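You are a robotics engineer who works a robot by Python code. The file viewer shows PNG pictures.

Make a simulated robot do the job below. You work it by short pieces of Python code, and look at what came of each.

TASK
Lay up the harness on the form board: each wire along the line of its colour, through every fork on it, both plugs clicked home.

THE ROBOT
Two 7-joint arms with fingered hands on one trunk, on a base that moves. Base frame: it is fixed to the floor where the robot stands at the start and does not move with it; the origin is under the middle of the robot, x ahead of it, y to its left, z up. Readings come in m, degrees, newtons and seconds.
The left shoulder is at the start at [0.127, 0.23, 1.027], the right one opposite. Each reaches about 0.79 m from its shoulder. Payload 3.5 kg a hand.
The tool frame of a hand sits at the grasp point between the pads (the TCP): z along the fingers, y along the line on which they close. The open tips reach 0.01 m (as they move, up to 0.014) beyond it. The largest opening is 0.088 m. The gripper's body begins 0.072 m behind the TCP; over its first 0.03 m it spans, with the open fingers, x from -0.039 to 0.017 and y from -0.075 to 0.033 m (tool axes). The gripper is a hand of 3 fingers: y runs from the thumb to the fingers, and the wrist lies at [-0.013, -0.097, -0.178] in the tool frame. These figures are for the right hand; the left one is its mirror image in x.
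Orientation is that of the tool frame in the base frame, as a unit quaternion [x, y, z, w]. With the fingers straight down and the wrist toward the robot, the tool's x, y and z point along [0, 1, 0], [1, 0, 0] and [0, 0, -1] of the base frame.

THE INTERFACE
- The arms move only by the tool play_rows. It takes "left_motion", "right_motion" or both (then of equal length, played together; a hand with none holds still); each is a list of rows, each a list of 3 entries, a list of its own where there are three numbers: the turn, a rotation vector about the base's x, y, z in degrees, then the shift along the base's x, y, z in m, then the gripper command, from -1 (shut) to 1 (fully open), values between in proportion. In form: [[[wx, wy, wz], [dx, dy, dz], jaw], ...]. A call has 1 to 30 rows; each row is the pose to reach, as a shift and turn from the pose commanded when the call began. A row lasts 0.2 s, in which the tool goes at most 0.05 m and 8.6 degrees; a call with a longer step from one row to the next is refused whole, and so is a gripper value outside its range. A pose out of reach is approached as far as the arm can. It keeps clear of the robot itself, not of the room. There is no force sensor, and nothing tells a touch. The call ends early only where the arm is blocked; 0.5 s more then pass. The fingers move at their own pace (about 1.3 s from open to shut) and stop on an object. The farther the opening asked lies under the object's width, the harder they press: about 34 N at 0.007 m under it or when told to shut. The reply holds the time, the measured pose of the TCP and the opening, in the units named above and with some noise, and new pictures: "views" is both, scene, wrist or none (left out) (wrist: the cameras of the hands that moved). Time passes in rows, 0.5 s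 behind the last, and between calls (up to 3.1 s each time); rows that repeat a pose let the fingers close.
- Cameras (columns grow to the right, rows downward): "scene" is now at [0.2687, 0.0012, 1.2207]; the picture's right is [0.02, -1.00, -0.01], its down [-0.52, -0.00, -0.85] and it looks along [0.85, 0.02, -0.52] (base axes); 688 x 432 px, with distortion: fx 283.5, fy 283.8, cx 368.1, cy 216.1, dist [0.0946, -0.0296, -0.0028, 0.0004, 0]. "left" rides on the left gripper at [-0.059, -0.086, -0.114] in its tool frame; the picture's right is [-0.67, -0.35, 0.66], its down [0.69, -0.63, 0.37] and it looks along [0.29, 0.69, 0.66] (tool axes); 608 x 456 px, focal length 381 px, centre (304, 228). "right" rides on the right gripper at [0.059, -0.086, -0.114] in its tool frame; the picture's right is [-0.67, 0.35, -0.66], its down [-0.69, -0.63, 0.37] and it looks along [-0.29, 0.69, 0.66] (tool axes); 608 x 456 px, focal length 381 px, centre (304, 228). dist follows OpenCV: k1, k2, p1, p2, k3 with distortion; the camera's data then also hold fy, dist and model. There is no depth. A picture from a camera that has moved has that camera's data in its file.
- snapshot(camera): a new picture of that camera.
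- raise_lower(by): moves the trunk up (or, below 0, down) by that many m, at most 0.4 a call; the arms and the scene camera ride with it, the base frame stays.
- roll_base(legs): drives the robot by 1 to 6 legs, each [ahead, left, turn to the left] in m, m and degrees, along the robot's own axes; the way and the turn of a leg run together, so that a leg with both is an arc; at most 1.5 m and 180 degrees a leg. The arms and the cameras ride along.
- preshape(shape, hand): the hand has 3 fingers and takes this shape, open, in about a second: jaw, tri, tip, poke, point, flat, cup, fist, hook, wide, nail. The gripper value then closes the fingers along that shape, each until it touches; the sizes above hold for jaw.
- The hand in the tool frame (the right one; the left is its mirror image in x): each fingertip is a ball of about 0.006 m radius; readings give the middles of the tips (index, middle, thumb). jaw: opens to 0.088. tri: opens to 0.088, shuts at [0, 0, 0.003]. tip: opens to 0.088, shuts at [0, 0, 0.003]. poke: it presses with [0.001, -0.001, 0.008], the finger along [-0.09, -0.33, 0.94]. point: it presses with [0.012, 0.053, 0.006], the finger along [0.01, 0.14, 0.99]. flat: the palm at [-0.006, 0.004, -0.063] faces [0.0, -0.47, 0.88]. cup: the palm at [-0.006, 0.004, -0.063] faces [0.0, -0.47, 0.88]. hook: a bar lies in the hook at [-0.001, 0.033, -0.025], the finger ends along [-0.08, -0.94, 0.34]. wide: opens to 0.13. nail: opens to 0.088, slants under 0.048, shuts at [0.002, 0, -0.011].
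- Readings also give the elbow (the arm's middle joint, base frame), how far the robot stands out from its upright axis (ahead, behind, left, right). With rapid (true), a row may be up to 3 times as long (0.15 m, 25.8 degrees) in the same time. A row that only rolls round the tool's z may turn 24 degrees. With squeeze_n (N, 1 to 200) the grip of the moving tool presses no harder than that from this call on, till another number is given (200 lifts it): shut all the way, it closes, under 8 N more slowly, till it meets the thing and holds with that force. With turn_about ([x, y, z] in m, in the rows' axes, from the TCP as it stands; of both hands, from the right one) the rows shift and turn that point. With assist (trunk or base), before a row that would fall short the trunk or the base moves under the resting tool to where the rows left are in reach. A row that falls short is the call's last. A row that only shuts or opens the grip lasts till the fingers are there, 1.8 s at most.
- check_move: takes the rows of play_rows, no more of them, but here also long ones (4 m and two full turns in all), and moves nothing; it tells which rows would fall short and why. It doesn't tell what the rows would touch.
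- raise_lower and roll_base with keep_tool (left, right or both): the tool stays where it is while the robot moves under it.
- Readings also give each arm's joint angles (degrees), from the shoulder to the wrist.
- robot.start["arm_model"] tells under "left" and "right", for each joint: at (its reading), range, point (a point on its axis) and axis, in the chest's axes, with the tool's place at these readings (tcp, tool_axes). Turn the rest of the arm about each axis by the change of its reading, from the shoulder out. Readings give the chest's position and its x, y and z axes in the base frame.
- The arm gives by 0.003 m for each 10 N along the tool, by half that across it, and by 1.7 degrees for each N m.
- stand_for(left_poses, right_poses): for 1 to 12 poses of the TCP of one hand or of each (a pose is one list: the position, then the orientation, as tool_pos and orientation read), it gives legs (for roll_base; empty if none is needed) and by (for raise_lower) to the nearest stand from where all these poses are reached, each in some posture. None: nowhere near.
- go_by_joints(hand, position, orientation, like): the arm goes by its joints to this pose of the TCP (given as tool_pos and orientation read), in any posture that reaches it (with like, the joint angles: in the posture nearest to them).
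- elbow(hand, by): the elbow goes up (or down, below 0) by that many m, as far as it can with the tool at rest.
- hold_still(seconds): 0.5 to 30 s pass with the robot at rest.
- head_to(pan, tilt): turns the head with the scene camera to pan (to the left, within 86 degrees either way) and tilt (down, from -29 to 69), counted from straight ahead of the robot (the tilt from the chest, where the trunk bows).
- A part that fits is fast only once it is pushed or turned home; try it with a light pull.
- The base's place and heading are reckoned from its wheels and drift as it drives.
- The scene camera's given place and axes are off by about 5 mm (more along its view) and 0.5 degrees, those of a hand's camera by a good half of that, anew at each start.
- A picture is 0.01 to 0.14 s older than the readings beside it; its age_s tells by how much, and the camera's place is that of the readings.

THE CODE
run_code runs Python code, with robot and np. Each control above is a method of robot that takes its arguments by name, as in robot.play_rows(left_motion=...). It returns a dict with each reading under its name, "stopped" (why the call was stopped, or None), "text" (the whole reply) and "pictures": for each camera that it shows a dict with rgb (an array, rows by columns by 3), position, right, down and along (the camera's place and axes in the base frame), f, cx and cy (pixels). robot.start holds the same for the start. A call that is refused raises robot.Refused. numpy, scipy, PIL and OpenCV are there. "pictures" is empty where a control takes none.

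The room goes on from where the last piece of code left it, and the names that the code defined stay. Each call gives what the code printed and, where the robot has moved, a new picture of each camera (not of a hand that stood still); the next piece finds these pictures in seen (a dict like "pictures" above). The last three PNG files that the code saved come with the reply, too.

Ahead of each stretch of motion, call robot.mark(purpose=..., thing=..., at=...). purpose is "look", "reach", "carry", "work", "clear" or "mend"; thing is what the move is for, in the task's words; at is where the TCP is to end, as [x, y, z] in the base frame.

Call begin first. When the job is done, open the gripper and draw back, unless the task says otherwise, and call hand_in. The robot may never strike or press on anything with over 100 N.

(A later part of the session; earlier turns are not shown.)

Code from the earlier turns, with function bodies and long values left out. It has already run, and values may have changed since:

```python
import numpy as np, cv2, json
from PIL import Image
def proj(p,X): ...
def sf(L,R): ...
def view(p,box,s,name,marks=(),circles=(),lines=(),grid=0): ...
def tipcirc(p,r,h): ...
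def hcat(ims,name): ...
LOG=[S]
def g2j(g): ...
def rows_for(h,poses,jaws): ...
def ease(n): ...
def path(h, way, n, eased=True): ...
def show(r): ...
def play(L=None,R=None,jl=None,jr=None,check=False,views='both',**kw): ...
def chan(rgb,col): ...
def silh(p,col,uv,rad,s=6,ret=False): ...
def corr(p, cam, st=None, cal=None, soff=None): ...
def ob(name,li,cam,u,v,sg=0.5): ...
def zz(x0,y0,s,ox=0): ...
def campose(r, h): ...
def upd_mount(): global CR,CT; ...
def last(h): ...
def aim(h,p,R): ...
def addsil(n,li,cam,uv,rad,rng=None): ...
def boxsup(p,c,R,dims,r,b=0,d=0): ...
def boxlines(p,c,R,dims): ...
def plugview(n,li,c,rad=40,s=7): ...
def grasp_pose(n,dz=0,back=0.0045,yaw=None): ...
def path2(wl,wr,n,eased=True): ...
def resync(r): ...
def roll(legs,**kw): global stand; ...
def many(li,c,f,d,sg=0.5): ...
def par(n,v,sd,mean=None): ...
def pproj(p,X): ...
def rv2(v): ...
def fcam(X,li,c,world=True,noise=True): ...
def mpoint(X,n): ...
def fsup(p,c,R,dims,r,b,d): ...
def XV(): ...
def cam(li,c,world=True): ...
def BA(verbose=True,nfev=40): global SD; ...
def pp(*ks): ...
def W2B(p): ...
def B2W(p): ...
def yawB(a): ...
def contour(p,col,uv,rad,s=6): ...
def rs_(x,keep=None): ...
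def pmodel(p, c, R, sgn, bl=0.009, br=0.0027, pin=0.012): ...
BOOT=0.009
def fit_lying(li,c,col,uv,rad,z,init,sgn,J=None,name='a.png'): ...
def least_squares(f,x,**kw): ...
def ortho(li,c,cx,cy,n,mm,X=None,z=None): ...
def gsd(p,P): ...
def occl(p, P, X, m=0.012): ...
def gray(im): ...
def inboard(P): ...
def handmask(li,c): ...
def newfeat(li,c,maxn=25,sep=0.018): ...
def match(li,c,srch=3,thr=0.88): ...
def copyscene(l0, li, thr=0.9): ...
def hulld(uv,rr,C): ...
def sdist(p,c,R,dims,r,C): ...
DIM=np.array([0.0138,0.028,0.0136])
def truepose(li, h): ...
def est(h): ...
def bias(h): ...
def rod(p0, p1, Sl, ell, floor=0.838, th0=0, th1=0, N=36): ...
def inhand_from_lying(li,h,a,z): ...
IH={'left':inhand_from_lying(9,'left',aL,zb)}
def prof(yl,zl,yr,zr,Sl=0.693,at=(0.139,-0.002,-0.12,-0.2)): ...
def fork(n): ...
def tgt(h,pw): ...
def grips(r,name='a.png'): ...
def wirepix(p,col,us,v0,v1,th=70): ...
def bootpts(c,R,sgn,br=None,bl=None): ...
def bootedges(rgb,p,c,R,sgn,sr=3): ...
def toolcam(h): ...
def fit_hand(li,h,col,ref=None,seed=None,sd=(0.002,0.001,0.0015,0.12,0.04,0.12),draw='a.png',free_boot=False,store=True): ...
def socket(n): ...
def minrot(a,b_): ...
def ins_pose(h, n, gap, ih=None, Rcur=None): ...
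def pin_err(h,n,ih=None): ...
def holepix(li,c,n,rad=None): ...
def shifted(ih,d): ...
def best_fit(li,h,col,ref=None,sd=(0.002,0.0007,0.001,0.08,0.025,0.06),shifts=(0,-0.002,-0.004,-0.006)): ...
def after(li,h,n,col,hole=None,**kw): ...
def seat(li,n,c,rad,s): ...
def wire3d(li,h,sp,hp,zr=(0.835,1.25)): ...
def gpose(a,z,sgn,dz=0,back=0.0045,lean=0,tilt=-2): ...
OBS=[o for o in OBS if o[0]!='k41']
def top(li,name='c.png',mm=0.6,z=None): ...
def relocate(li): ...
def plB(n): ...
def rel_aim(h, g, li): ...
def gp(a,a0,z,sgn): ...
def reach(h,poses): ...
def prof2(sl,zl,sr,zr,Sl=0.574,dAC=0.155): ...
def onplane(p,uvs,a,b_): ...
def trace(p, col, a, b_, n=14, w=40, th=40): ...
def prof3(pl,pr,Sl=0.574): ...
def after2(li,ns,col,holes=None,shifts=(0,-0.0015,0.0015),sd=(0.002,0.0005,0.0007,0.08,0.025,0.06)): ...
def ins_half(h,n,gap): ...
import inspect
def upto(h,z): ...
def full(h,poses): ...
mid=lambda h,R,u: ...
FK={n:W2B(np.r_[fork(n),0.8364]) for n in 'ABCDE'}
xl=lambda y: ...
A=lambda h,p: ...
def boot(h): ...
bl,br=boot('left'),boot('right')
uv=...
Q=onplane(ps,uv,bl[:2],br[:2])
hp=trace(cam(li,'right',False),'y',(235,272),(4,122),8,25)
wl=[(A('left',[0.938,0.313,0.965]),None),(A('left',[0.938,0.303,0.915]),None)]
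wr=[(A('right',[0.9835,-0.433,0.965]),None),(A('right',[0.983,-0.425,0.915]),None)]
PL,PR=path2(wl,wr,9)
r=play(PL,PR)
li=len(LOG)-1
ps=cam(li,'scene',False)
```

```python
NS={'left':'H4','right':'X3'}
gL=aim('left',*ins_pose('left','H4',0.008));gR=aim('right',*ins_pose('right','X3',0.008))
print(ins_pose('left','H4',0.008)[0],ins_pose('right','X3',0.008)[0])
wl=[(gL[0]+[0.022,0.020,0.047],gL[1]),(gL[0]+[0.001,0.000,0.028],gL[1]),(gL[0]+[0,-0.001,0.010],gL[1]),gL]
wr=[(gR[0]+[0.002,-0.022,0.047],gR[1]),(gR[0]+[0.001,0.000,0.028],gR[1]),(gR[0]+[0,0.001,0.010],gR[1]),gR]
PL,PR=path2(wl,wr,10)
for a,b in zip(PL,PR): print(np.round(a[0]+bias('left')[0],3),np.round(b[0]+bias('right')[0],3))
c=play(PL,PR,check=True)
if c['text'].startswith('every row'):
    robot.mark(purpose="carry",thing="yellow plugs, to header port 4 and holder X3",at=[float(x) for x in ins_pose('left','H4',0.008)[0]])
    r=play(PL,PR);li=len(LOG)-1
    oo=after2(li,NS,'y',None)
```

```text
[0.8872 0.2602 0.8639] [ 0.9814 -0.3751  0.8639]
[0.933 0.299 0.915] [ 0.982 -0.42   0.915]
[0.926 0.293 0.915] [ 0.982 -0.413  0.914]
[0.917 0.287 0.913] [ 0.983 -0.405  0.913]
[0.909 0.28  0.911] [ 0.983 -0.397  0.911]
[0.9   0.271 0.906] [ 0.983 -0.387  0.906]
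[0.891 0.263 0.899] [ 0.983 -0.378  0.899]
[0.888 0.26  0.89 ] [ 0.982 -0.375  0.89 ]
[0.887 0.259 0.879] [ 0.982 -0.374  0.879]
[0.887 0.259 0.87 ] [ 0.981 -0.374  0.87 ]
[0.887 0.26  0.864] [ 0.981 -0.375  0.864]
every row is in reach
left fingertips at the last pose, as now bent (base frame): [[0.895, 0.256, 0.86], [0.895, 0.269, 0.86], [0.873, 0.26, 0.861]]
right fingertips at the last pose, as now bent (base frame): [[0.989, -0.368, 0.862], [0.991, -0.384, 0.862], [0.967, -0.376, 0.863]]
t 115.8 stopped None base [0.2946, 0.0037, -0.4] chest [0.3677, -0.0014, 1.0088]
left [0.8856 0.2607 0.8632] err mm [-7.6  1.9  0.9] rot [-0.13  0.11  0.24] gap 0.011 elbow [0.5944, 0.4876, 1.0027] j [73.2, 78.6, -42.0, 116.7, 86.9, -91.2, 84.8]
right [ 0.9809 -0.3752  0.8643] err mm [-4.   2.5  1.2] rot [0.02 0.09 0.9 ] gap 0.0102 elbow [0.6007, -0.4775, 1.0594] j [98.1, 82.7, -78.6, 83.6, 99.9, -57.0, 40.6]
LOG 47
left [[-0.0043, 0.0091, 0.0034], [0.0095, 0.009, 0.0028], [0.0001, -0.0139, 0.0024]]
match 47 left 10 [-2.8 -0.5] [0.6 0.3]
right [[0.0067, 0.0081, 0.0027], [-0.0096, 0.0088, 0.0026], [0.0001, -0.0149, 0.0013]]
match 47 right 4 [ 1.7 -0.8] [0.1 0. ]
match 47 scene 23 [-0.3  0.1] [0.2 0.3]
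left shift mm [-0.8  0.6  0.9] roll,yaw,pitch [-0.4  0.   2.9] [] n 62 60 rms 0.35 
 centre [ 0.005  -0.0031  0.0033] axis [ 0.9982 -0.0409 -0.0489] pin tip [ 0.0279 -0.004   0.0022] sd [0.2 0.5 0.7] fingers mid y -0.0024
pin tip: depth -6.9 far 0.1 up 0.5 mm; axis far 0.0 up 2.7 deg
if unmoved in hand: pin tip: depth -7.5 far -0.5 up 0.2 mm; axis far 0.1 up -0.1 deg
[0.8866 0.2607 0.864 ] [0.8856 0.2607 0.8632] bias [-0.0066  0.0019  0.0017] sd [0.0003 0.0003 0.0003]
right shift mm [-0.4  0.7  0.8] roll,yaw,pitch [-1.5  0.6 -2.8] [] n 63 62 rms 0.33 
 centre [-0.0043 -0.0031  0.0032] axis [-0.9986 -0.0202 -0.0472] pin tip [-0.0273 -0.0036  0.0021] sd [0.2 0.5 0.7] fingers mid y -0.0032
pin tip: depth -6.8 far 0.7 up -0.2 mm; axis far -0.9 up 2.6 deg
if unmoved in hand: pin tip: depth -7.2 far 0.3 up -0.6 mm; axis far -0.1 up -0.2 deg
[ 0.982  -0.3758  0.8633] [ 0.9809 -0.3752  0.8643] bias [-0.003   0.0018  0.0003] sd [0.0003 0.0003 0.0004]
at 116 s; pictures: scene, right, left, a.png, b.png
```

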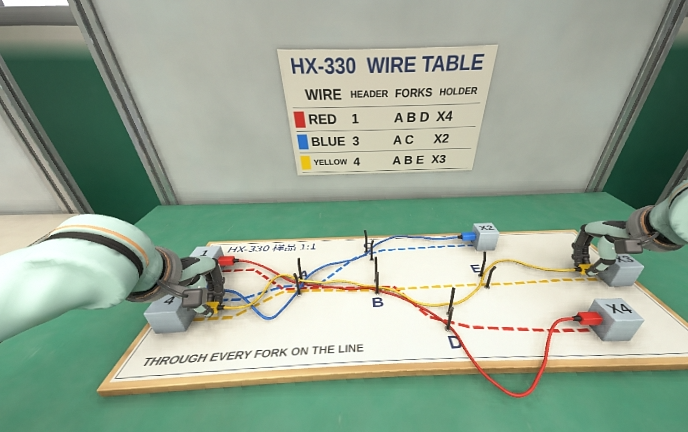

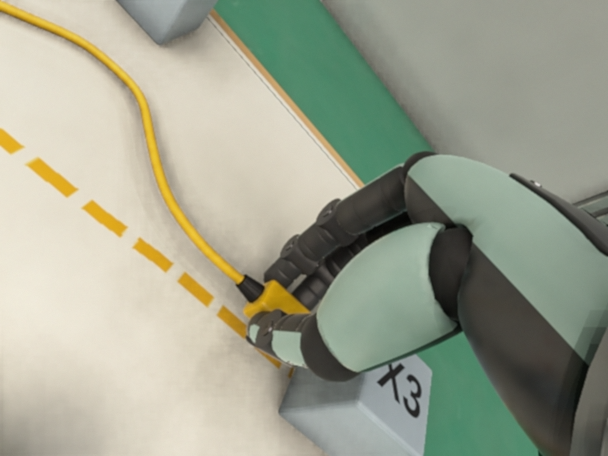

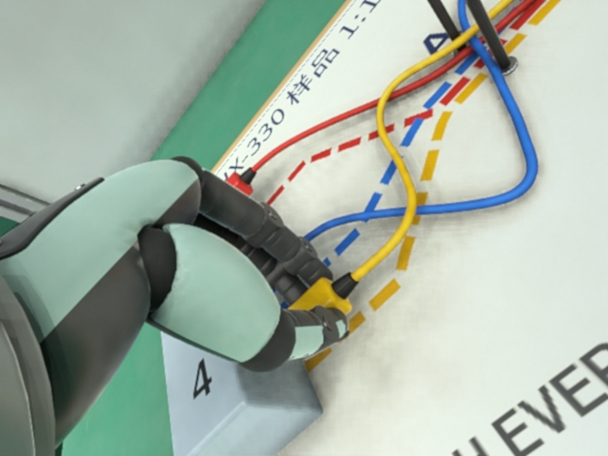

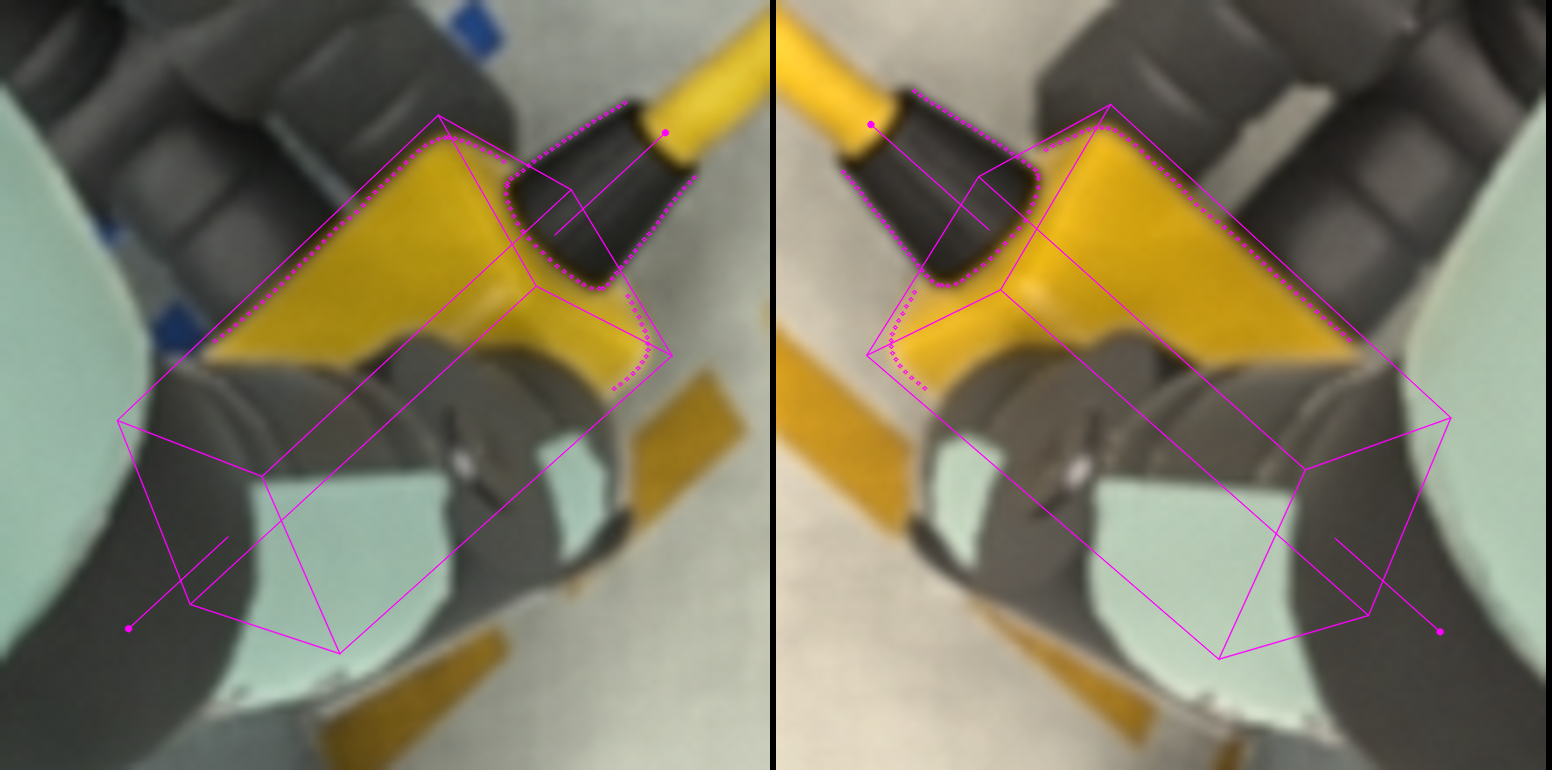

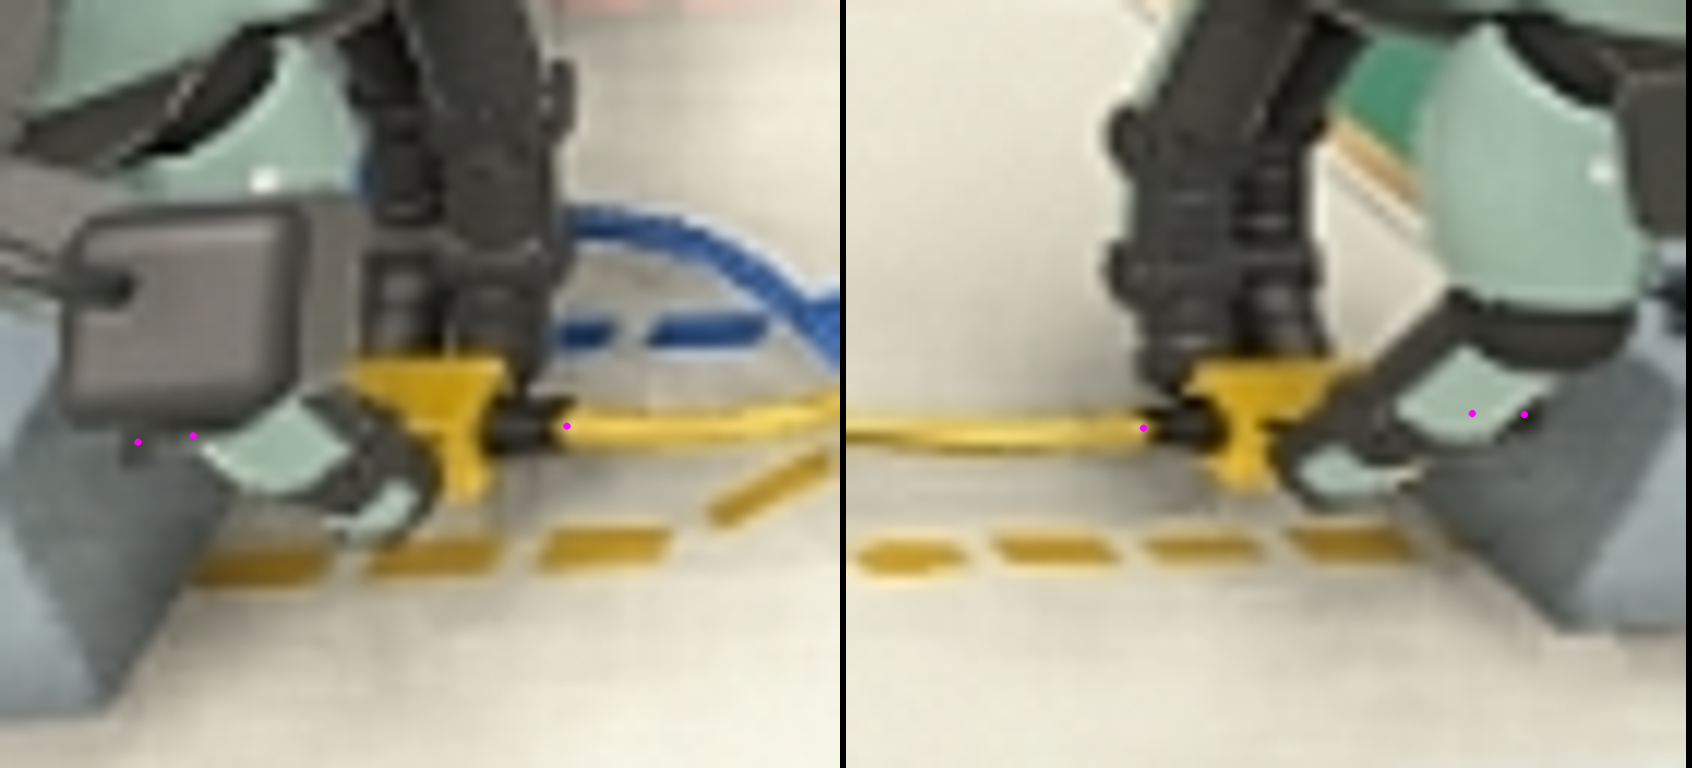

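```python
print([(o[0],o[1],o[2]) for o in OBS if o[0] in('X3h','H4h')])
print([(o[0],o[1],o[2]) for o in OBS if o[0].startswith('X3') and o[0]!='X3h'])
for l,c,n in((46,'right','X3'),(46,'left','H4'),(42,'left','H4'),(41,'left','H4'),(44,'right','X3'),(43,'scene','X3'),(46,'scene','X3'),(46,'scene','H4')):
    try: print(l,c,holepix(l,c,n))
    except Exception as e: print(l,c,n,'fail',e)
p=cam(46,'right',False);X=XV()
ims=[]
for l,c,n,rad,s in((46,'right','X3',70,4),(45,'right','X3',70,4),(46,'left','H4',40,7)):
    p=cam(l,c,False);u=proj(p,socket(n)[0]);ims.append(view(p,(u[0]-rad,u[1]-rad,u[0]+rad,u[1]+rad),s,None,marks=[u]))
hcat(ims,'a.png')
```

```text
[('H4h', 6, 'scene'), ('X3h', 6, 'scene'), ('X3h', 6, 'right'), ('H4h', 0, 'scene'), ('X3h', 0, 'scene'), ('X3h', 8, 'scene'), ('H4h', 10, 'scene'), ('X3h', 10, 'scene'), ('H4h', 11, 'scene'), ('X3h', 11, 'scene'), ('X3h', 21, 'right'), ('H4h', 21, 'scene'), ('H4h', 28, 'scene'), ('H4h', 35, 'left'), ('H4h', 36, 'left'), ('H4h', 37, 'left'), ('H4h', 38, 'left'), ('H4h', 39, 'left'), ('H4h', 40, 'left')]
[('X3flt', 6, 'scene'), ('X3frt', 6, 'scene'), ('X3nrt', 6, 'scene'), ('X3nlt', 6, 'scene'), ('X3nlb', 6, 'scene'), ('X3flb', 6, 'scene'), ('X3nrb', 6, 'scene'), ('X3flt', 5, 'right'), ('X3nlt', 5, 'right'), ('X3nrt', 5, 'right'), ('X3nlb', 5, 'right'), ('X3nrb', 5, 'right'), ('X3flt', 6, 'right'), ('X3frt', 6, 'right'), ('X3nrt', 6, 'right'), ('X3nlt', 6, 'right'), ('X3nlb', 6, 'right'), ('X3flt', 8, 'right'), ('X3nlt', 8, 'right'), ('X3nrt', 8, 'right'), ('X3nlb', 8, 'right'), ('X3nrb', 8, 'right'), ('X3flt', 8, 'scene'), ('X3frt', 8, 'scene'), ('X3nrt', 8, 'scene'), ('X3nlt', 8, 'scene'), ('X3nlb', 8, 'scene'), ('X3flb', 8, 'scene'), ('X3nrb', 8, 'scene'), ('X3flt', 10, 'scene'), ('X3frt', 10, 'scene'), ('X3nrt',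 10, 'scene'), ('X3nlb', 10, 'scene'), ('X3flb', 10, 'scene'), ('X3nrb', 10, 'scene'), ('X3flt', 11, 'scene'), ('X3frt', 11, 'scene'), ('X3nrt', 11, 'scene'), ('X3nlb', 11, 'scene'), ('X3flb', 11, 'scene'), ('X3nrb', 11, 'scene'), ('X3nrt', 21, 'scene'), ('X3nlb', 21, 'scene'), ('X3flb', 21, 'scene'), ('X3nrb', 21, 'scene')]
X3 hole [188.171  310.9888] pred 189.16025434897574 312.41378873369405 area 33.625 major 6.513180267119127
46 right [188.171  310.9888]
H4 hole [461.5528 437.742 ] pred 460.679733263329 437.08807468251945 area 58.625 major 7.629595567554675
46 left [461.5528 437.742 ]
H4 hole [335.6005 287.1051] pred 335.1833474731819 287.37287201753384 area 17.25 major 5.96507278833233
42 left [335.6005 287.1051]
H4 hole [392.2792 415.6402] pred 391.8165105124997 415.46314621310705 area 44.1875 major 7.093980417182642
41 left [392.2792 415.6402]
X3 hole [469.9118 145.8118] pred 470.0286517359658 147.0635788326568 area 17.8125 major 6.799936875690491
44 right [469.9118 145.8118]
X3 hole [605.782  266.5804] pred 606.0390976857603 266.77967055887154 area 8.0625 major 6.921378150060461
43 scene [605.782  266.5804]
X3 hole [604.9469 269.2023] pred 605.1339658230276 269.37999564038074 area 8.6875 major 7.40773495262288
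46 scene [604.9469 269.2023]
H4 hole [188.814  309.4675] pred 188.70164713060757 309.64182935090594 area 7.9375 major 7.1613832849789905
46 scene [188.814  309.4675]
at 116 s; pictures: a.png
```

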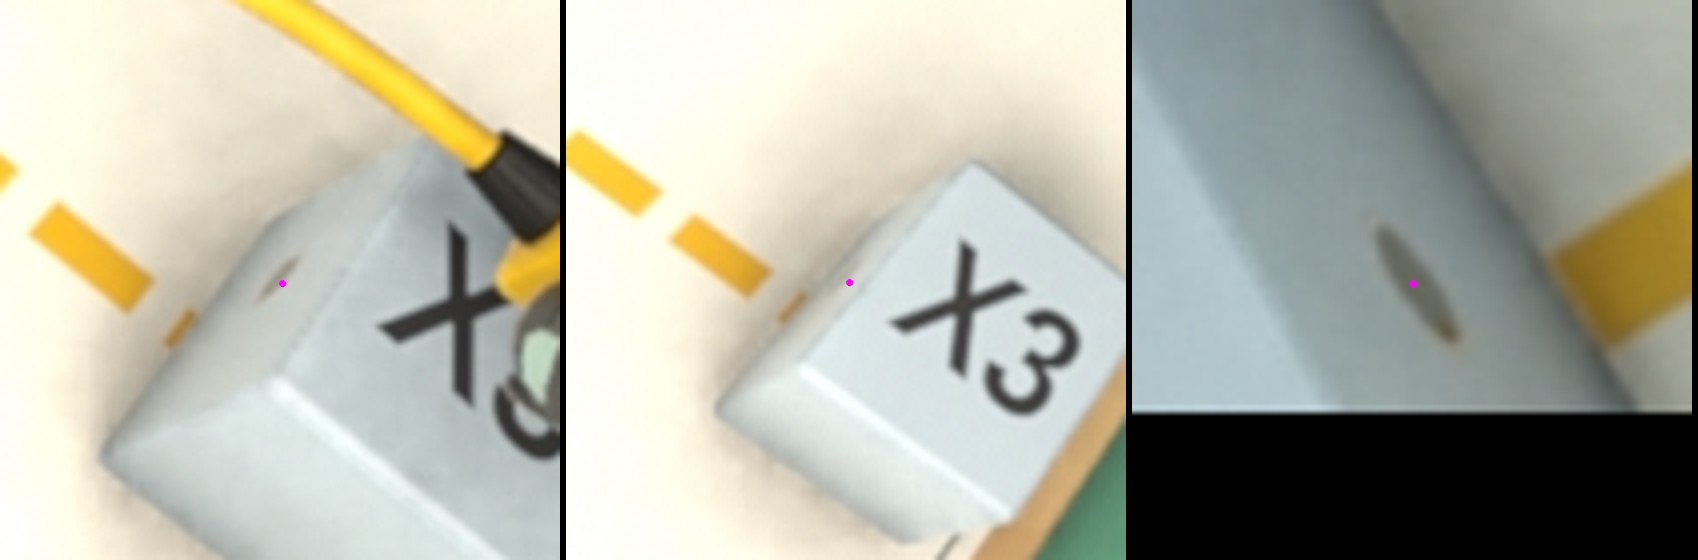

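```python
for l,c,n in((46,'right','X3'),(46,'left','H4'),(42,'left','H4'),(41,'left','H4'),(44,'right','X3'),(43,'scene','X3'),(46,'scene','X3'),(46,'scene','H4')):
    ob(n+'h',l,c,*holepix(l,c,n),sg=0.35)
BA(False)
X=XV()
for h in NS: pin_err(h,NS[h],oo[h]);pin_err(h,NS[h]);print(socket(NS[h]))
def boxlines(p,b):
    C={k:W2B(mpoint(X,b+k)) for k in('flt','frt','nrt','nlt','flb','frb','nrb','nlb')}
    E=[('flt','frt'),('frt','nrt'),('nrt','nlt'),('nlt','flt'),('nlt','nlb'),('nrt','nrb'),('flt','flb'),('nlb','nrb'),('nlb','flb')]
    return [(tuple(proj(p,C[a])),tuple(proj(p,C[b_]))) for a,b_ in E]
p=cam(47,'right',False);i1=view(p,(260,330,450,456),5,None,lines=boxlines(p,'X3'))
p=cam(47,'left',False);i2=view(p,(150,330,340,456),5,None,lines=boxlines(p,'H'))
hcat([i1,i2],'a.png')
```

```text
X3 hole [188.171  310.9888] pred 189.16025434897574 312.41378873369405 area 33.625 major 6.513180267119127
H4 hole [461.5528 437.742 ] pred 460.679733263329 437.08807468251945 area 58.625 major 7.629595567554675
H4 hole [335.6005 287.1051] pred 335.1833474731819 287.37287201753384 area 17.25 major 5.96507278833233
H4 hole [392.2792 415.6402] pred 391.8165105124997 415.46314621310705 area 44.1875 major 7.093980417182642
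X3 hole [469.9118 145.8118] pred 470.0286517359658 147.0635788326568 area 17.8125 major 6.799936875690491
X3 hole [605.782  266.5804] pred 606.0390976857603 266.77967055887154 area 8.0625 major 6.921378150060461
X3 hole [604.9469 269.2023] pred 605.1339658230276 269.37999564038074 area 8.6875 major 7.40773495262288
H4 hole [188.814  309.4675] pred 188.70164713060757 309.64182935090594 area 7.9375 major 7.1613832849789905
pin tip: depth -6.7 far 0.2 up 0.3 mm; axis far 0.0 up 2.7 deg
pin tip: depth -7.3 far -0.3 up 0.0 mm; axis far 0.1 up -0.1 deg
(array([0.8816, 0.2953, 0.8615]), array([-0.0587,  0.9983,  0.    ]))
pin tip: depth -6.5 far 0.7 up -0.4 mm; axis far -0.9 up 2.6 deg
pin tip: depth -6.9 far 0.3 up -0.7 mm; axis far -0.1 up -0.2 deg
(array([ 0.9799, -0.4097,  0.8615]), array([ 0.0559, -0.9984,  0.    ]))
at 116 s; pictures: a.png
```

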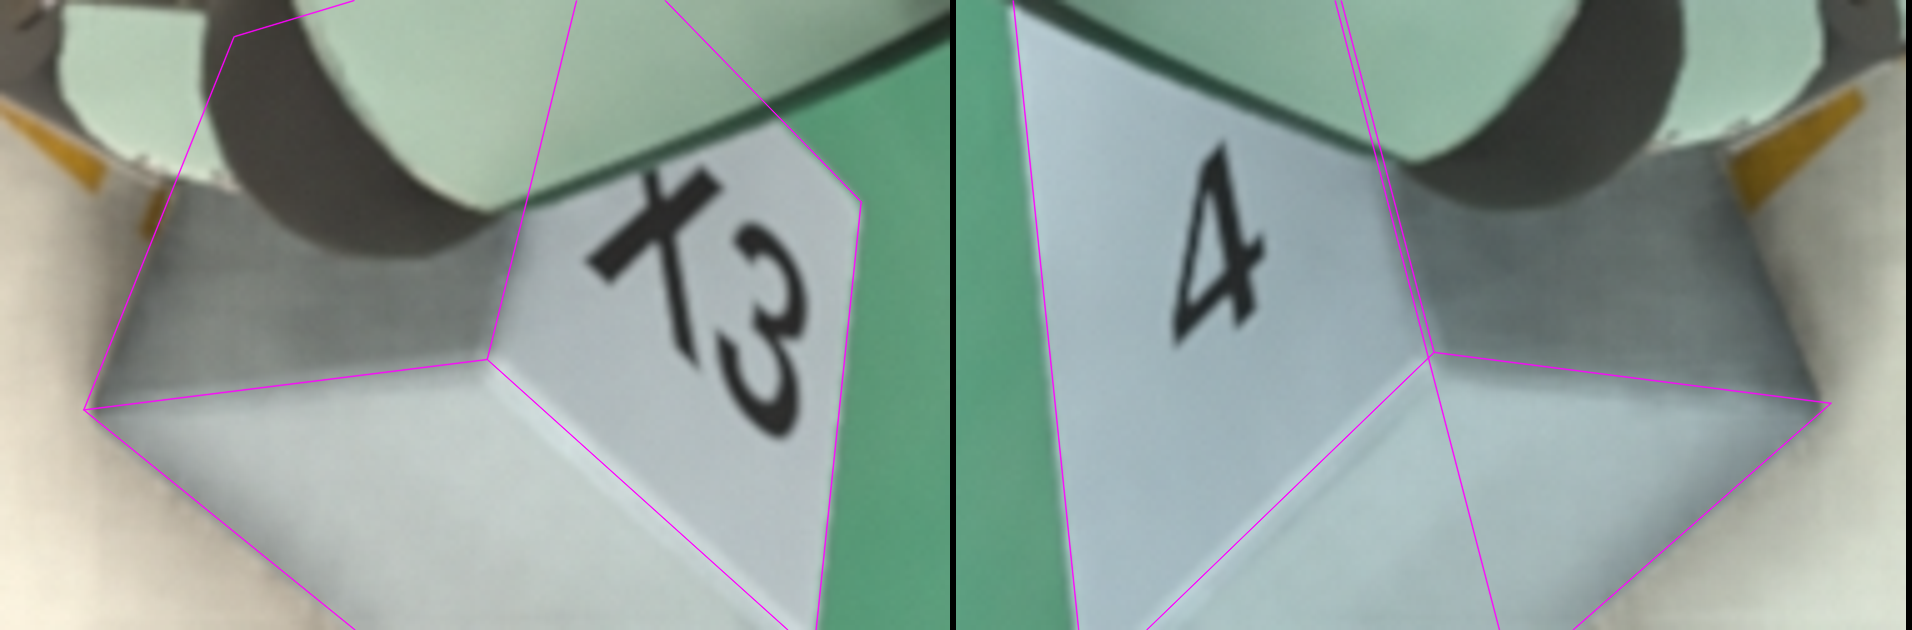

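```python
IHY0=dict(IH)
for h in NS: IH[h]=oo[h]
P={h:[ins_half(h,NS[h],d) for d in (0.005,0.002,-0.001,-0.003)] for h in NS}
B0={h:bias(h)[0].copy() for h in NS};AX={h:socket(NS[h])[1] for h in NS}
robot.mark(purpose="work",thing="yellow plugs: start the pins into port 4 and X3",at=[float(x) for x in P['left'][-1][0]+B0['left']])
r=play(P['left'],P['right']);li=len(LOG)-1
oo=after2(li,NS,'y',None)
for h in NS: print(h,'load',(bias(h)[0]-B0[h])@AX[h],bias(h)[0]-B0[h])
```

```text
t 117.1 stopped None base [0.2946, 0.0037, -0.4] chest [0.3676, -0.0013, 1.0088]
left [0.8849 0.2696 0.8635] err mm [-7.5  1.   0.6] rot [0.06 0.36 0.34] gap 0.0109 elbow [0.5868, 0.4943, 0.9997] j [71.2, 80.5, -40.6, 116.3, 87.3, -87.9, 82.4]
right [ 0.982  -0.384   0.8652] err mm [-2.5  3.2  1. ] rot [-0.09  0.21  0.86] gap 0.0102 elbow [0.5975, -0.4814, 1.0564] j [97.0, 83.3, -77.5, 81.7, 103.5, -56.2, 36.4]
LOG 48
left [[-0.0038, 0.0082, 0.0029], [0.009, 0.0077, 0.0035], [-0.0013, -0.0119, 0.0019]]
match 48 left 16 [-0.2  0.5] [0.3 0.2]
right [[0.0067, 0.0081, 0.0027], [-0.0085, 0.0083, 0.0032], [0.0008, -0.0142, 0.0024]]
match 48 right 4 [-0.8 -0.2] [0.1 0. ]
match 48 scene 24 [-0.4  0.1] [0.2 0.3]
Traceback (most recent call last):
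  File "code103", line 7, in <module>
    oo=after2(li,NS,'y',None)
  File "code76", line 13, in after2
    o,im=best_fit(li,h,col,shifts=shifts,sd=sd);pin_err(h,n,o);print('if unmoved in hand:',end=' ');pin_err(h,n);print(est(h)[0],toolT(r,h)[0],'bias',bias(h)[0],'sd',SD.get(f'v{li}{h}',np.zeros(3))[:3]);out[h]=o;ims.append(im)
         ~~~~~~~~^^^^^^^^^^^^^^^^^^^^^^^^^^^^^^
  File "code42", line 13, in best_fit
    b_=min(res_,key=lambda a:a[0]);print(b_[1],end='');return b_[2],b_[3]
ValueError: min() iterable argument is empty
at 117 s; pictures: scene, right, left
```

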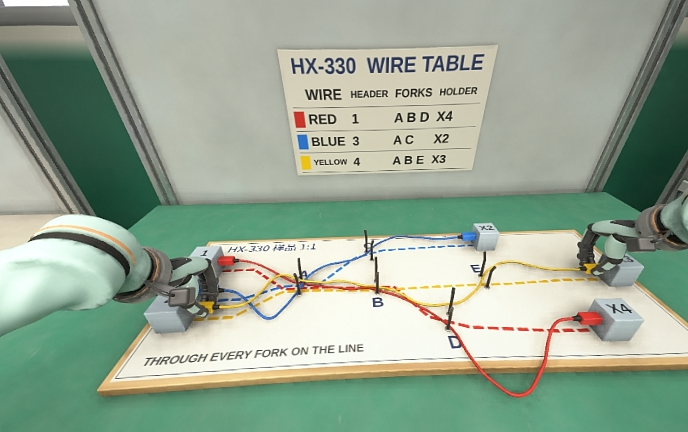

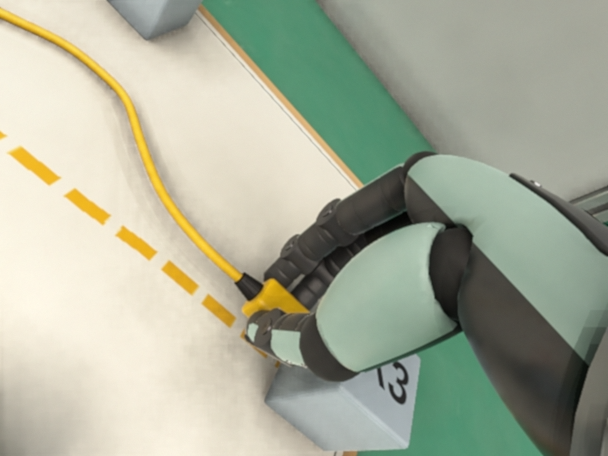

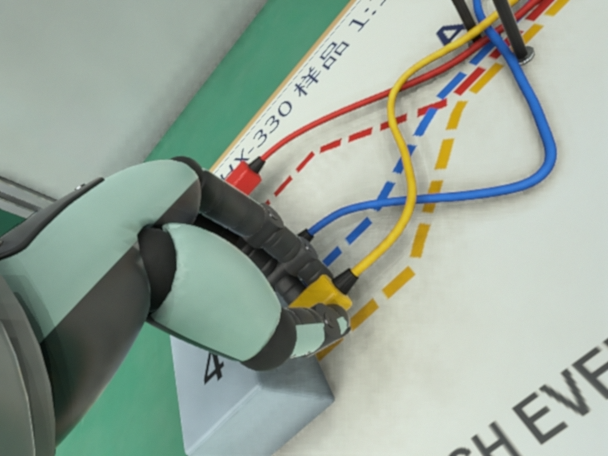

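```python
for h in NS: print(h,'load',(bias(h)[0]-B0[h])@AX[h],bias(h)[0]-B0[h]);pin_err(h,NS[h])
for l in(36,37,38,47,48): print(l,LOG[l]['left_fingertips'],LOG[l]['right_fingertips'])
def strip(ls,name):
    rows=[]
    for h,bx in(('left',(280,255,370,345)),('right',(225,260,315,350))):
        rows.append(np.hstack([np.pad(view(LOG[l]['pictures'][h],bx,5,None,marks=[(345,285)] if h=='left' else [(251,288)]),((0,4),(0,4),(0,0))) for l in ls]))
    Image.fromarray(np.vstack(rows)).save(name)
strip((36,37,47,48),'a.png')
```

```text
left load -0.000788757079177922 [ 0.0003 -0.0008 -0.0007]
pin tip: depth 2.2 far 0.2 up -0.6 mm; axis far 0.0 up 1.3 deg
right load -0.0012850812817686084 [0.0001 0.0013 0.0009]
pin tip: depth 1.7 far 0.2 up 1.0 mm; axis far -0.4 up 1.2 deg
36 [[-0.0053, 0.0103, 0.0034], [0.0084, 0.0097, 0.0025], [-0.0005, -0.0112, 0.0016]] [[0.0048, 0.0097, 0.0049], [-0.0091, 0.0117, 0.0026], [0.0003, -0.0119, 0.0033]]
37 [[-0.0055, 0.0106, 0.0035], [0.0084, 0.0097, 0.0025], [-0.0005, -0.0112, 0.0016]] [[0.0048, 0.0097, 0.0049], [-0.0083, 0.0103, 0.0029], [0.0003, -0.0119, 0.0033]]
38 [[-0.0015, 0.0106, 0.0028], [0.0084, 0.0097, 0.0025], [-0.0025, -0.0106, 0.0015]] [[0.0049, 0.0091, 0.004], [-0.0095, 0.0107, 0.0036], [0.0015, -0.0113, 0.0028]]
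47 [[-0.0043, 0.0091, 0.0034], [0.0095, 0.009, 0.0028], [0.0001, -0.0139, 0.0024]] [[0.0067, 0.0081, 0.0027], [-0.0096, 0.0088, 0.0026], [0.0001, -0.0149, 0.0013]]
48 [[-0.0038, 0.0082, 0.0029], [0.009, 0.0077, 0.0035], [-0.0013, -0.0119, 0.0019]] [[0.0067, 0.0081, 0.0027], [-0.0085, 0.0083, 0.0032], [0.0008, -0.0142, 0.0024]]
at 117 s; pictures: a.png
```

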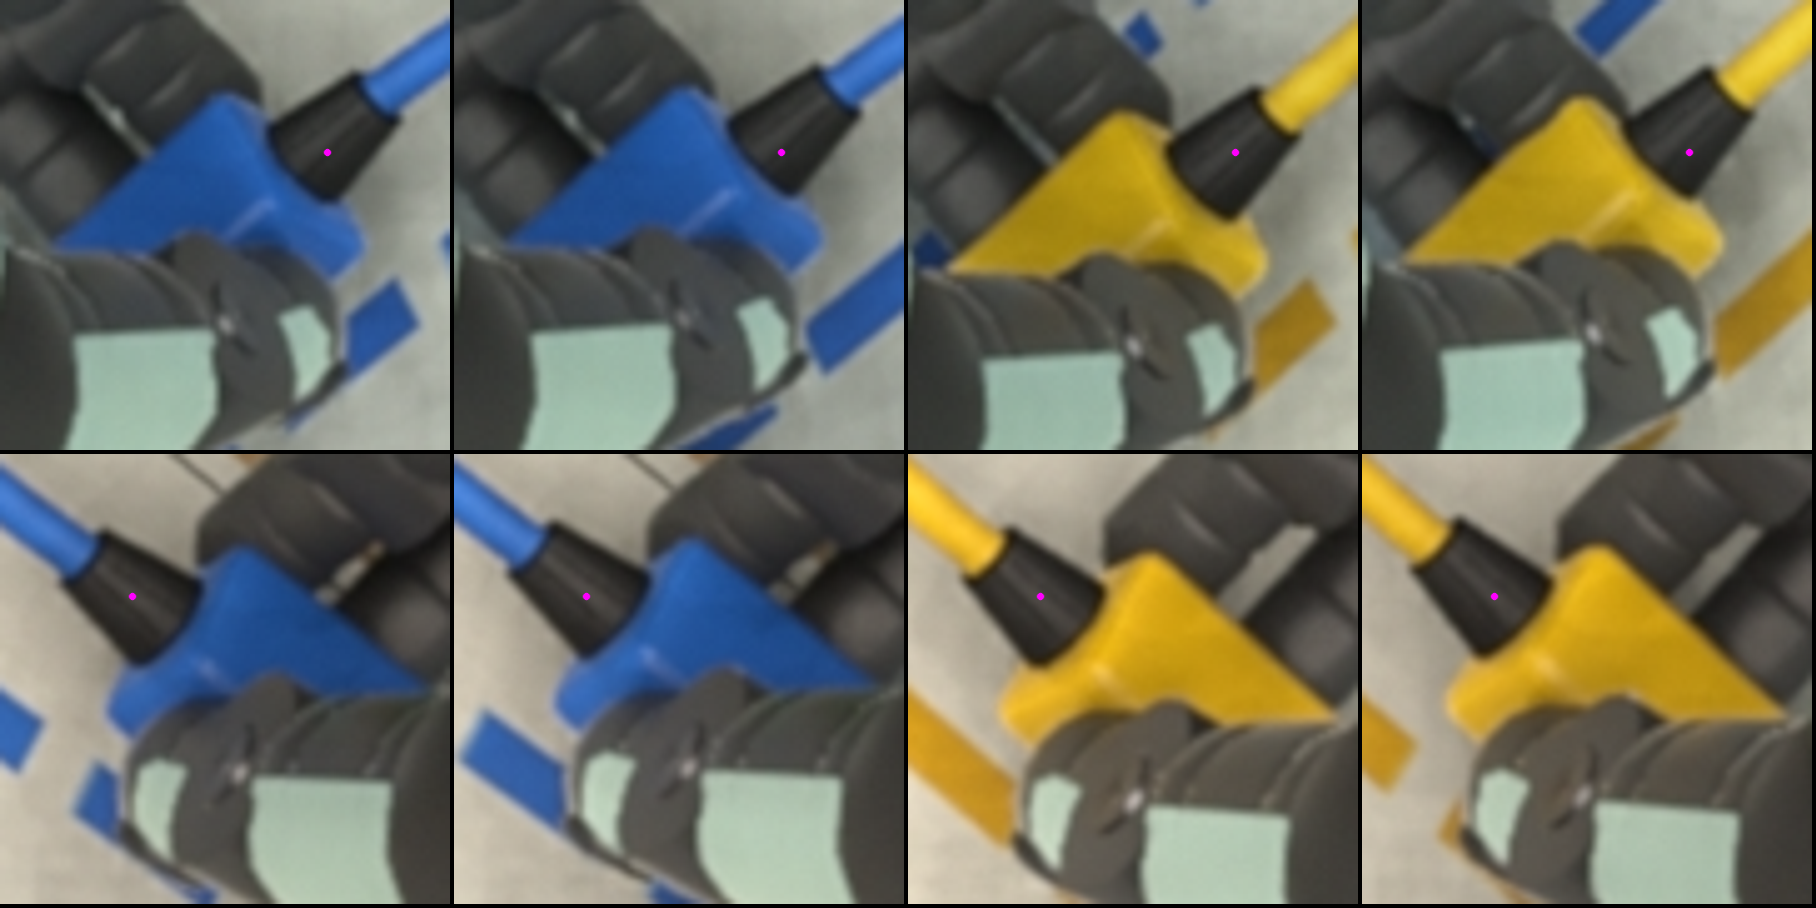

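```python
import traceback
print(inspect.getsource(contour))
try: fit_hand(li,'left','y',draw=None)
except Exception: traceback.print_exc()
```

```text
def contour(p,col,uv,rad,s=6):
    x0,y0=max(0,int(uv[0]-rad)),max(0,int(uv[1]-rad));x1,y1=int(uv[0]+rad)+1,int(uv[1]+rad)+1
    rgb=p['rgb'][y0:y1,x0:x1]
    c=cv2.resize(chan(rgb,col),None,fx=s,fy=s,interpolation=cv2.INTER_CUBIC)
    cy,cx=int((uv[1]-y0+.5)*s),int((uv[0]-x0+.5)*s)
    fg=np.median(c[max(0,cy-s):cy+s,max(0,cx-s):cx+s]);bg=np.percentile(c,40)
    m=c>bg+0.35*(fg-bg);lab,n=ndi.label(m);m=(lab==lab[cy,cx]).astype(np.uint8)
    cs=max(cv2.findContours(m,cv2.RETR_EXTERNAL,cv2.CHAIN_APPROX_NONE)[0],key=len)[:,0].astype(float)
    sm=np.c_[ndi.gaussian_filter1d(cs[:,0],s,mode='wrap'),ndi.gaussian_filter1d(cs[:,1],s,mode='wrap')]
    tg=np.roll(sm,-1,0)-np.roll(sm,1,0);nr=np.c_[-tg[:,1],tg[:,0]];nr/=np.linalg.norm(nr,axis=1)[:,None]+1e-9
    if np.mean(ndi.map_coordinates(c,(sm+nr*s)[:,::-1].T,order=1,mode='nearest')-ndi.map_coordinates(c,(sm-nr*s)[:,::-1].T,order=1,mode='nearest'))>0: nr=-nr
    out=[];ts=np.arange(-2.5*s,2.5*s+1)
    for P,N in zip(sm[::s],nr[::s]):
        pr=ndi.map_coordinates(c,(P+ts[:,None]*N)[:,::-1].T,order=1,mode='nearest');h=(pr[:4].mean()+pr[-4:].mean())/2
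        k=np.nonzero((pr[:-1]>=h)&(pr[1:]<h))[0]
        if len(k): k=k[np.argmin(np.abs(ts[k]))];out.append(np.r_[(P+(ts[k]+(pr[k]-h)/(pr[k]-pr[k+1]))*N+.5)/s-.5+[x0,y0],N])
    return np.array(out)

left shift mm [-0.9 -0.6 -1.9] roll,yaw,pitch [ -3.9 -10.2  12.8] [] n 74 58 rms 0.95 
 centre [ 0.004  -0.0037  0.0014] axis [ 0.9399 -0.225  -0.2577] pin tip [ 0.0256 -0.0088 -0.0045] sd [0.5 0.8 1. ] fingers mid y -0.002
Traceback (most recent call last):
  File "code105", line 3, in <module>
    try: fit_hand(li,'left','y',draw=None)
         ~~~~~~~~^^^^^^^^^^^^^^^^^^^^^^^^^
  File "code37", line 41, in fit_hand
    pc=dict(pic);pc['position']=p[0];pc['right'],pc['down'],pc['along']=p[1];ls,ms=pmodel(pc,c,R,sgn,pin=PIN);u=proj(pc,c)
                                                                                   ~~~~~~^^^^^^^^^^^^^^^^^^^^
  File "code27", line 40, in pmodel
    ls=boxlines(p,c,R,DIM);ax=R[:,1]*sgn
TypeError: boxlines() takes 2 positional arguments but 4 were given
at 117 s; pictures: none, as the robot has not moved
```

```python
blocklines=boxlines
def boxlines(p,c,R,D):
    import itertools
    V=[np.array(s) for s in itertools.product((-1,1),repeat=3)]
    return [(tuple(proj(p,c+R@(a*np.array(D)/2))),tuple(proj(p,c+R@(b*np.array(D)/2)))) for i,a in enumerate(V) for b in V[i+1:] if np.abs(a-b).sum()==2]
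ims=[]
for h in NS:
    o,im=best_fit(li,h,'y',shifts=(0,-0.0015,0.0015),sd=(0.002,0.0005,0.0007,0.08,0.025,0.06));pin_err(h,NS[h],o);oo[h]=o;ims.append(im)
hcat(ims,'a.png')
```

```text
left shift mm [-1.9  0.6 -0.5] roll,yaw,pitch [ -0.9 -10.4  12.5] [] n 68 57 rms 1.09 
 centre [ 0.0046 -0.0025  0.0028] axis [ 0.9402 -0.2212 -0.2599] pin tip [ 0.0262 -0.0076 -0.0031] sd [0.3 0.5 0.5] fingers mid y -0.002
pin tip: depth 0.8 far -3.6 up 4.6 mm; axis far -10.8 up 13.1 deg
right shift mm [-0.9 -0.1  0.1] roll,yaw,pitch [ 0.8  2.8 -2.3] [] n 64 62 rms 0.31 
 centre [-0.0037 -0.0032  0.0033] axis [-0.9938 -0.0674 -0.0875] pin tip [-0.0265 -0.0047  0.0013] sd [0.1 0.4 0.5] fingers mid y -0.003
pin tip: depth 1.0 far -0.9 up 1.8 mm; axis far -3.2 up 3.4 deg
at 117 s; pictures: a.png
```

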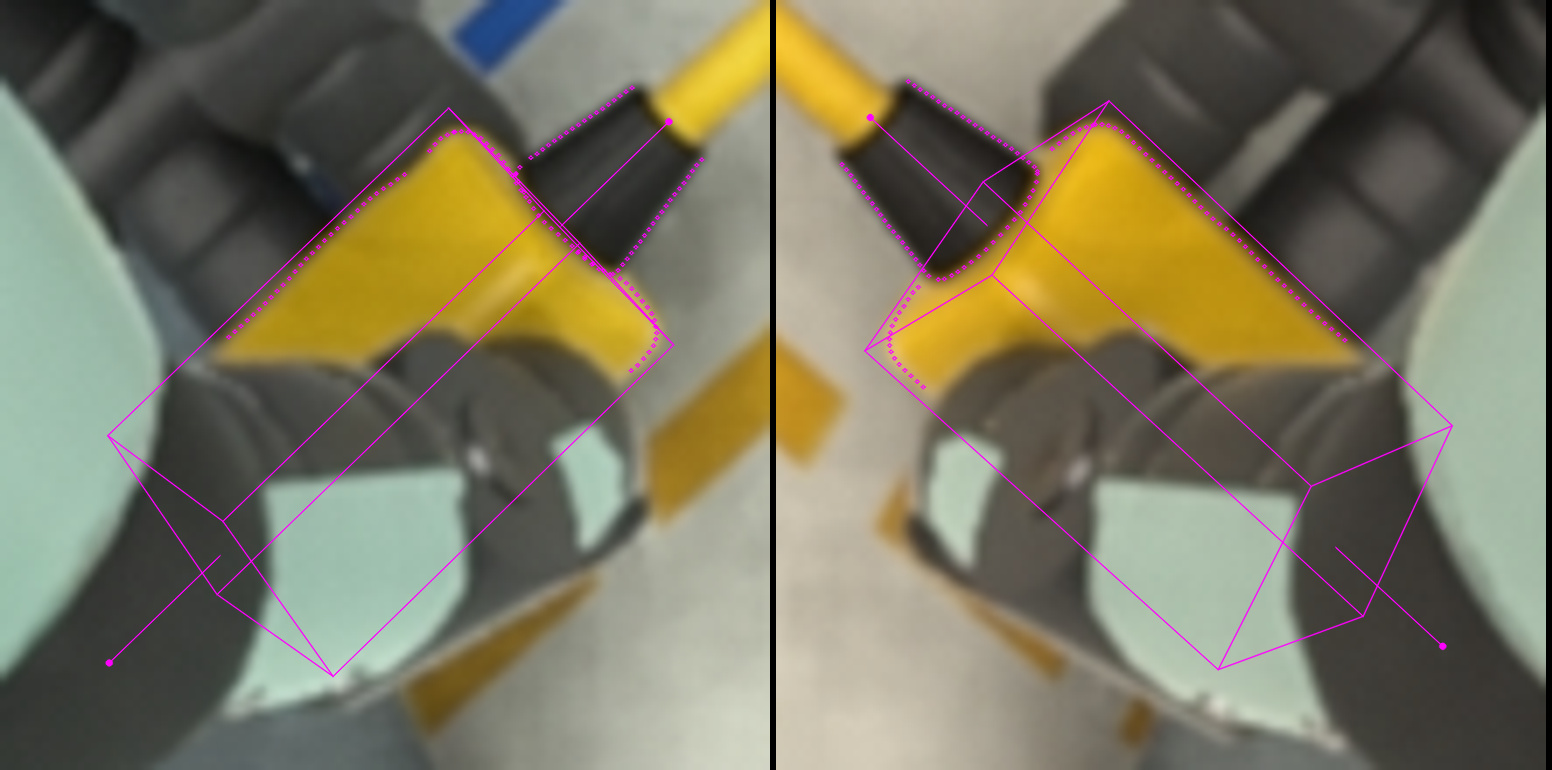

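```python
sn=[robot.snapshot(camera='left') for _ in range(3)];ss=[robot.snapshot(camera='scene') for _ in range(3)]
avL=np.mean([s['pictures']['left']['rgb'] for s in sn],0).astype(np.uint8);avS=np.mean([s['pictures']['scene']['rgb'] for s in ss],0).astype(np.uint8)
for s in sn: print(s.get('left_fingertips'),s.get('left_finger_gap'),s.get('left_tool_pos'))
g=lambda im:(255*(im/255.)**0.7).astype(np.uint8)
bx=(280,245,380,345)
hcat([view(g(LOG[47]['pictures']['left']['rgb']),bx,6,None),view(g(LOG[48]['pictures']['left']['rgb']),bx,6,None),view(g(avL),bx,6,None)],'a.png')
bx=(175,282,235,327)
hcat([view(g(LOG[47]['pictures']['scene']['rgb']),bx,10,None),view(g(LOG[48]['pictures']['scene']['rgb']),bx,10,None),view(g(avS),bx,10,None)],'b.png')
```

```text
None None None
None None None
None None None
at 117 s; pictures: a.png, b.png
```

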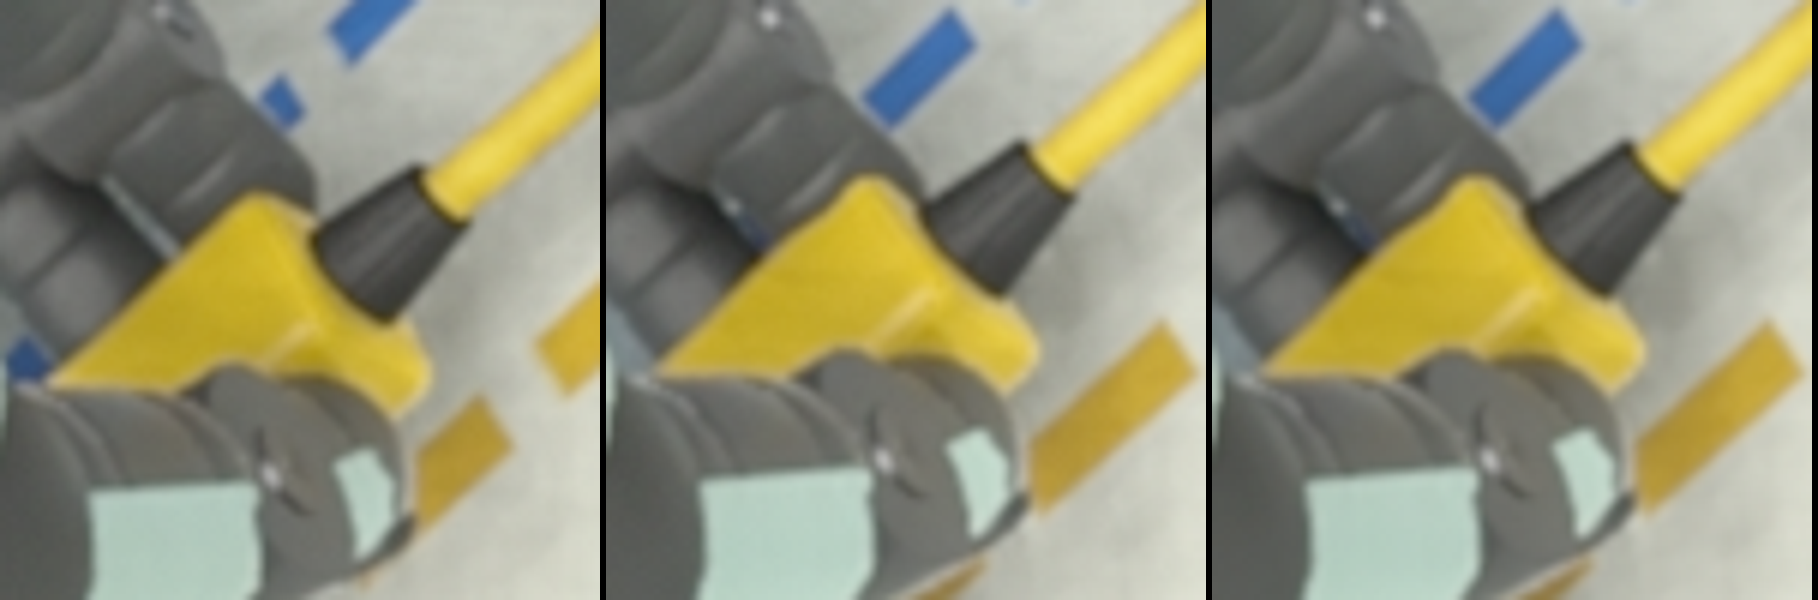

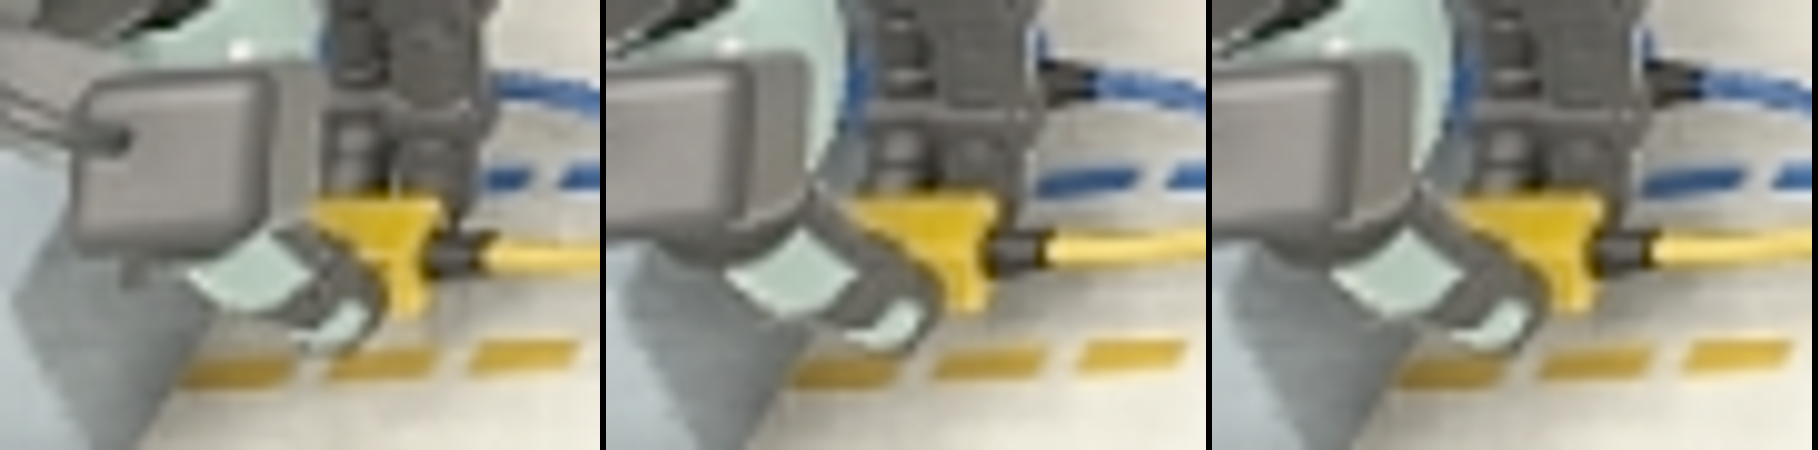

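```python
LOG[48]['pictures']['left']['rgb0']=LOG[48]['pictures']['left']['rgb'];LOG[48]['pictures']['left']['rgb']=avL
ims=[]
c0,R0=IH['left']
for dz,dy,pt,yw in((0,0,0,0),(0.002,0.001,6,-4),(0.003,0.002,10,-7)):
    ref=(c0+[-0.001,dy,dz],rv2(np.radians([0,pt,yw]))@R0)
    o,x,im=fit_hand(li,'left','y',ref=ref,sd=(0.004,0.004,0.005,0.3,0.3,0.3),draw=None);pin_err('left','H4',o);ims.append(im)
    print('up axis of plug in tool',o[1][:,2])
o47,x,im=fit_hand(47,'left','y',ref=IH['left'],sd=(0.004,0.004,0.005,0.3,0.3,0.3),draw=None)
hcat([ims[0],ims[2]],'a.png')
```

```text
left shift mm [-0.2 -1.  -2.4] roll,yaw,pitch [ -3.5 -10.4  12.6] [] n 73 58 rms 0.84 
 centre [ 0.0038 -0.0041  0.0009] axis [ 0.9398 -0.2279 -0.2558] pin tip [ 0.0254 -0.0093 -0.005 ] sd [0.5 0.9 1. ] fingers mid y -0.002
pin tip: depth 0.1 far -5.4 up 6.4 mm; axis far -11.2 up 12.9 deg
up axis of plug in tool [-0.263  -0.0027 -0.9647]
left shift mm [-0.3 -2.4 -4.8] roll,yaw,pitch [-4.4 -6.1  6.9] [] n 74 60 rms 0.84 
 centre [ 0.0036 -0.0044  0.0005] axis [ 0.9397 -0.2287 -0.2554] pin tip [ 0.0252 -0.0097 -0.0054] sd [0.5 0.9 1. ] fingers mid y -0.002
pin tip: depth -0.0 far -5.8 up 6.9 mm; axis far -11.2 up 12.9 deg
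up axis of plug in tool [-0.2659 -0.0168 -0.9638]
left shift mm [-0.5 -3.  -5.7] roll,yaw,pitch [ 17.8 -11.9   2.6] [] n 61 59 rms 0.58 
 centre [ 0.0034 -0.0041  0.0006] axis [ 0.9044 -0.2699 -0.3313] pin tip [ 0.0242 -0.0103 -0.007 ] sd [0.4 0.7 0.9] fingers mid y -0.002
pin tip: depth -1.0 far -6.4 up 8.5 mm; axis far -13.8 up 17.2 deg
up axis of plug in tool [-0.214   0.3843 -0.8979]
left shift mm [0.3 0.7 0.9] roll,yaw,pitch [ 0.9  0.4 -0.4] [] n 61 60 rms 0.28 
 centre [ 0.0053 -0.0024  0.0042] axis [ 0.9988 -0.0329 -0.0422] pin tip [ 0.0283 -0.0031  0.0032] sd [0.2 0.7 0.8] fingers mid y -0.0024
at 117 s; pictures: a.png
```

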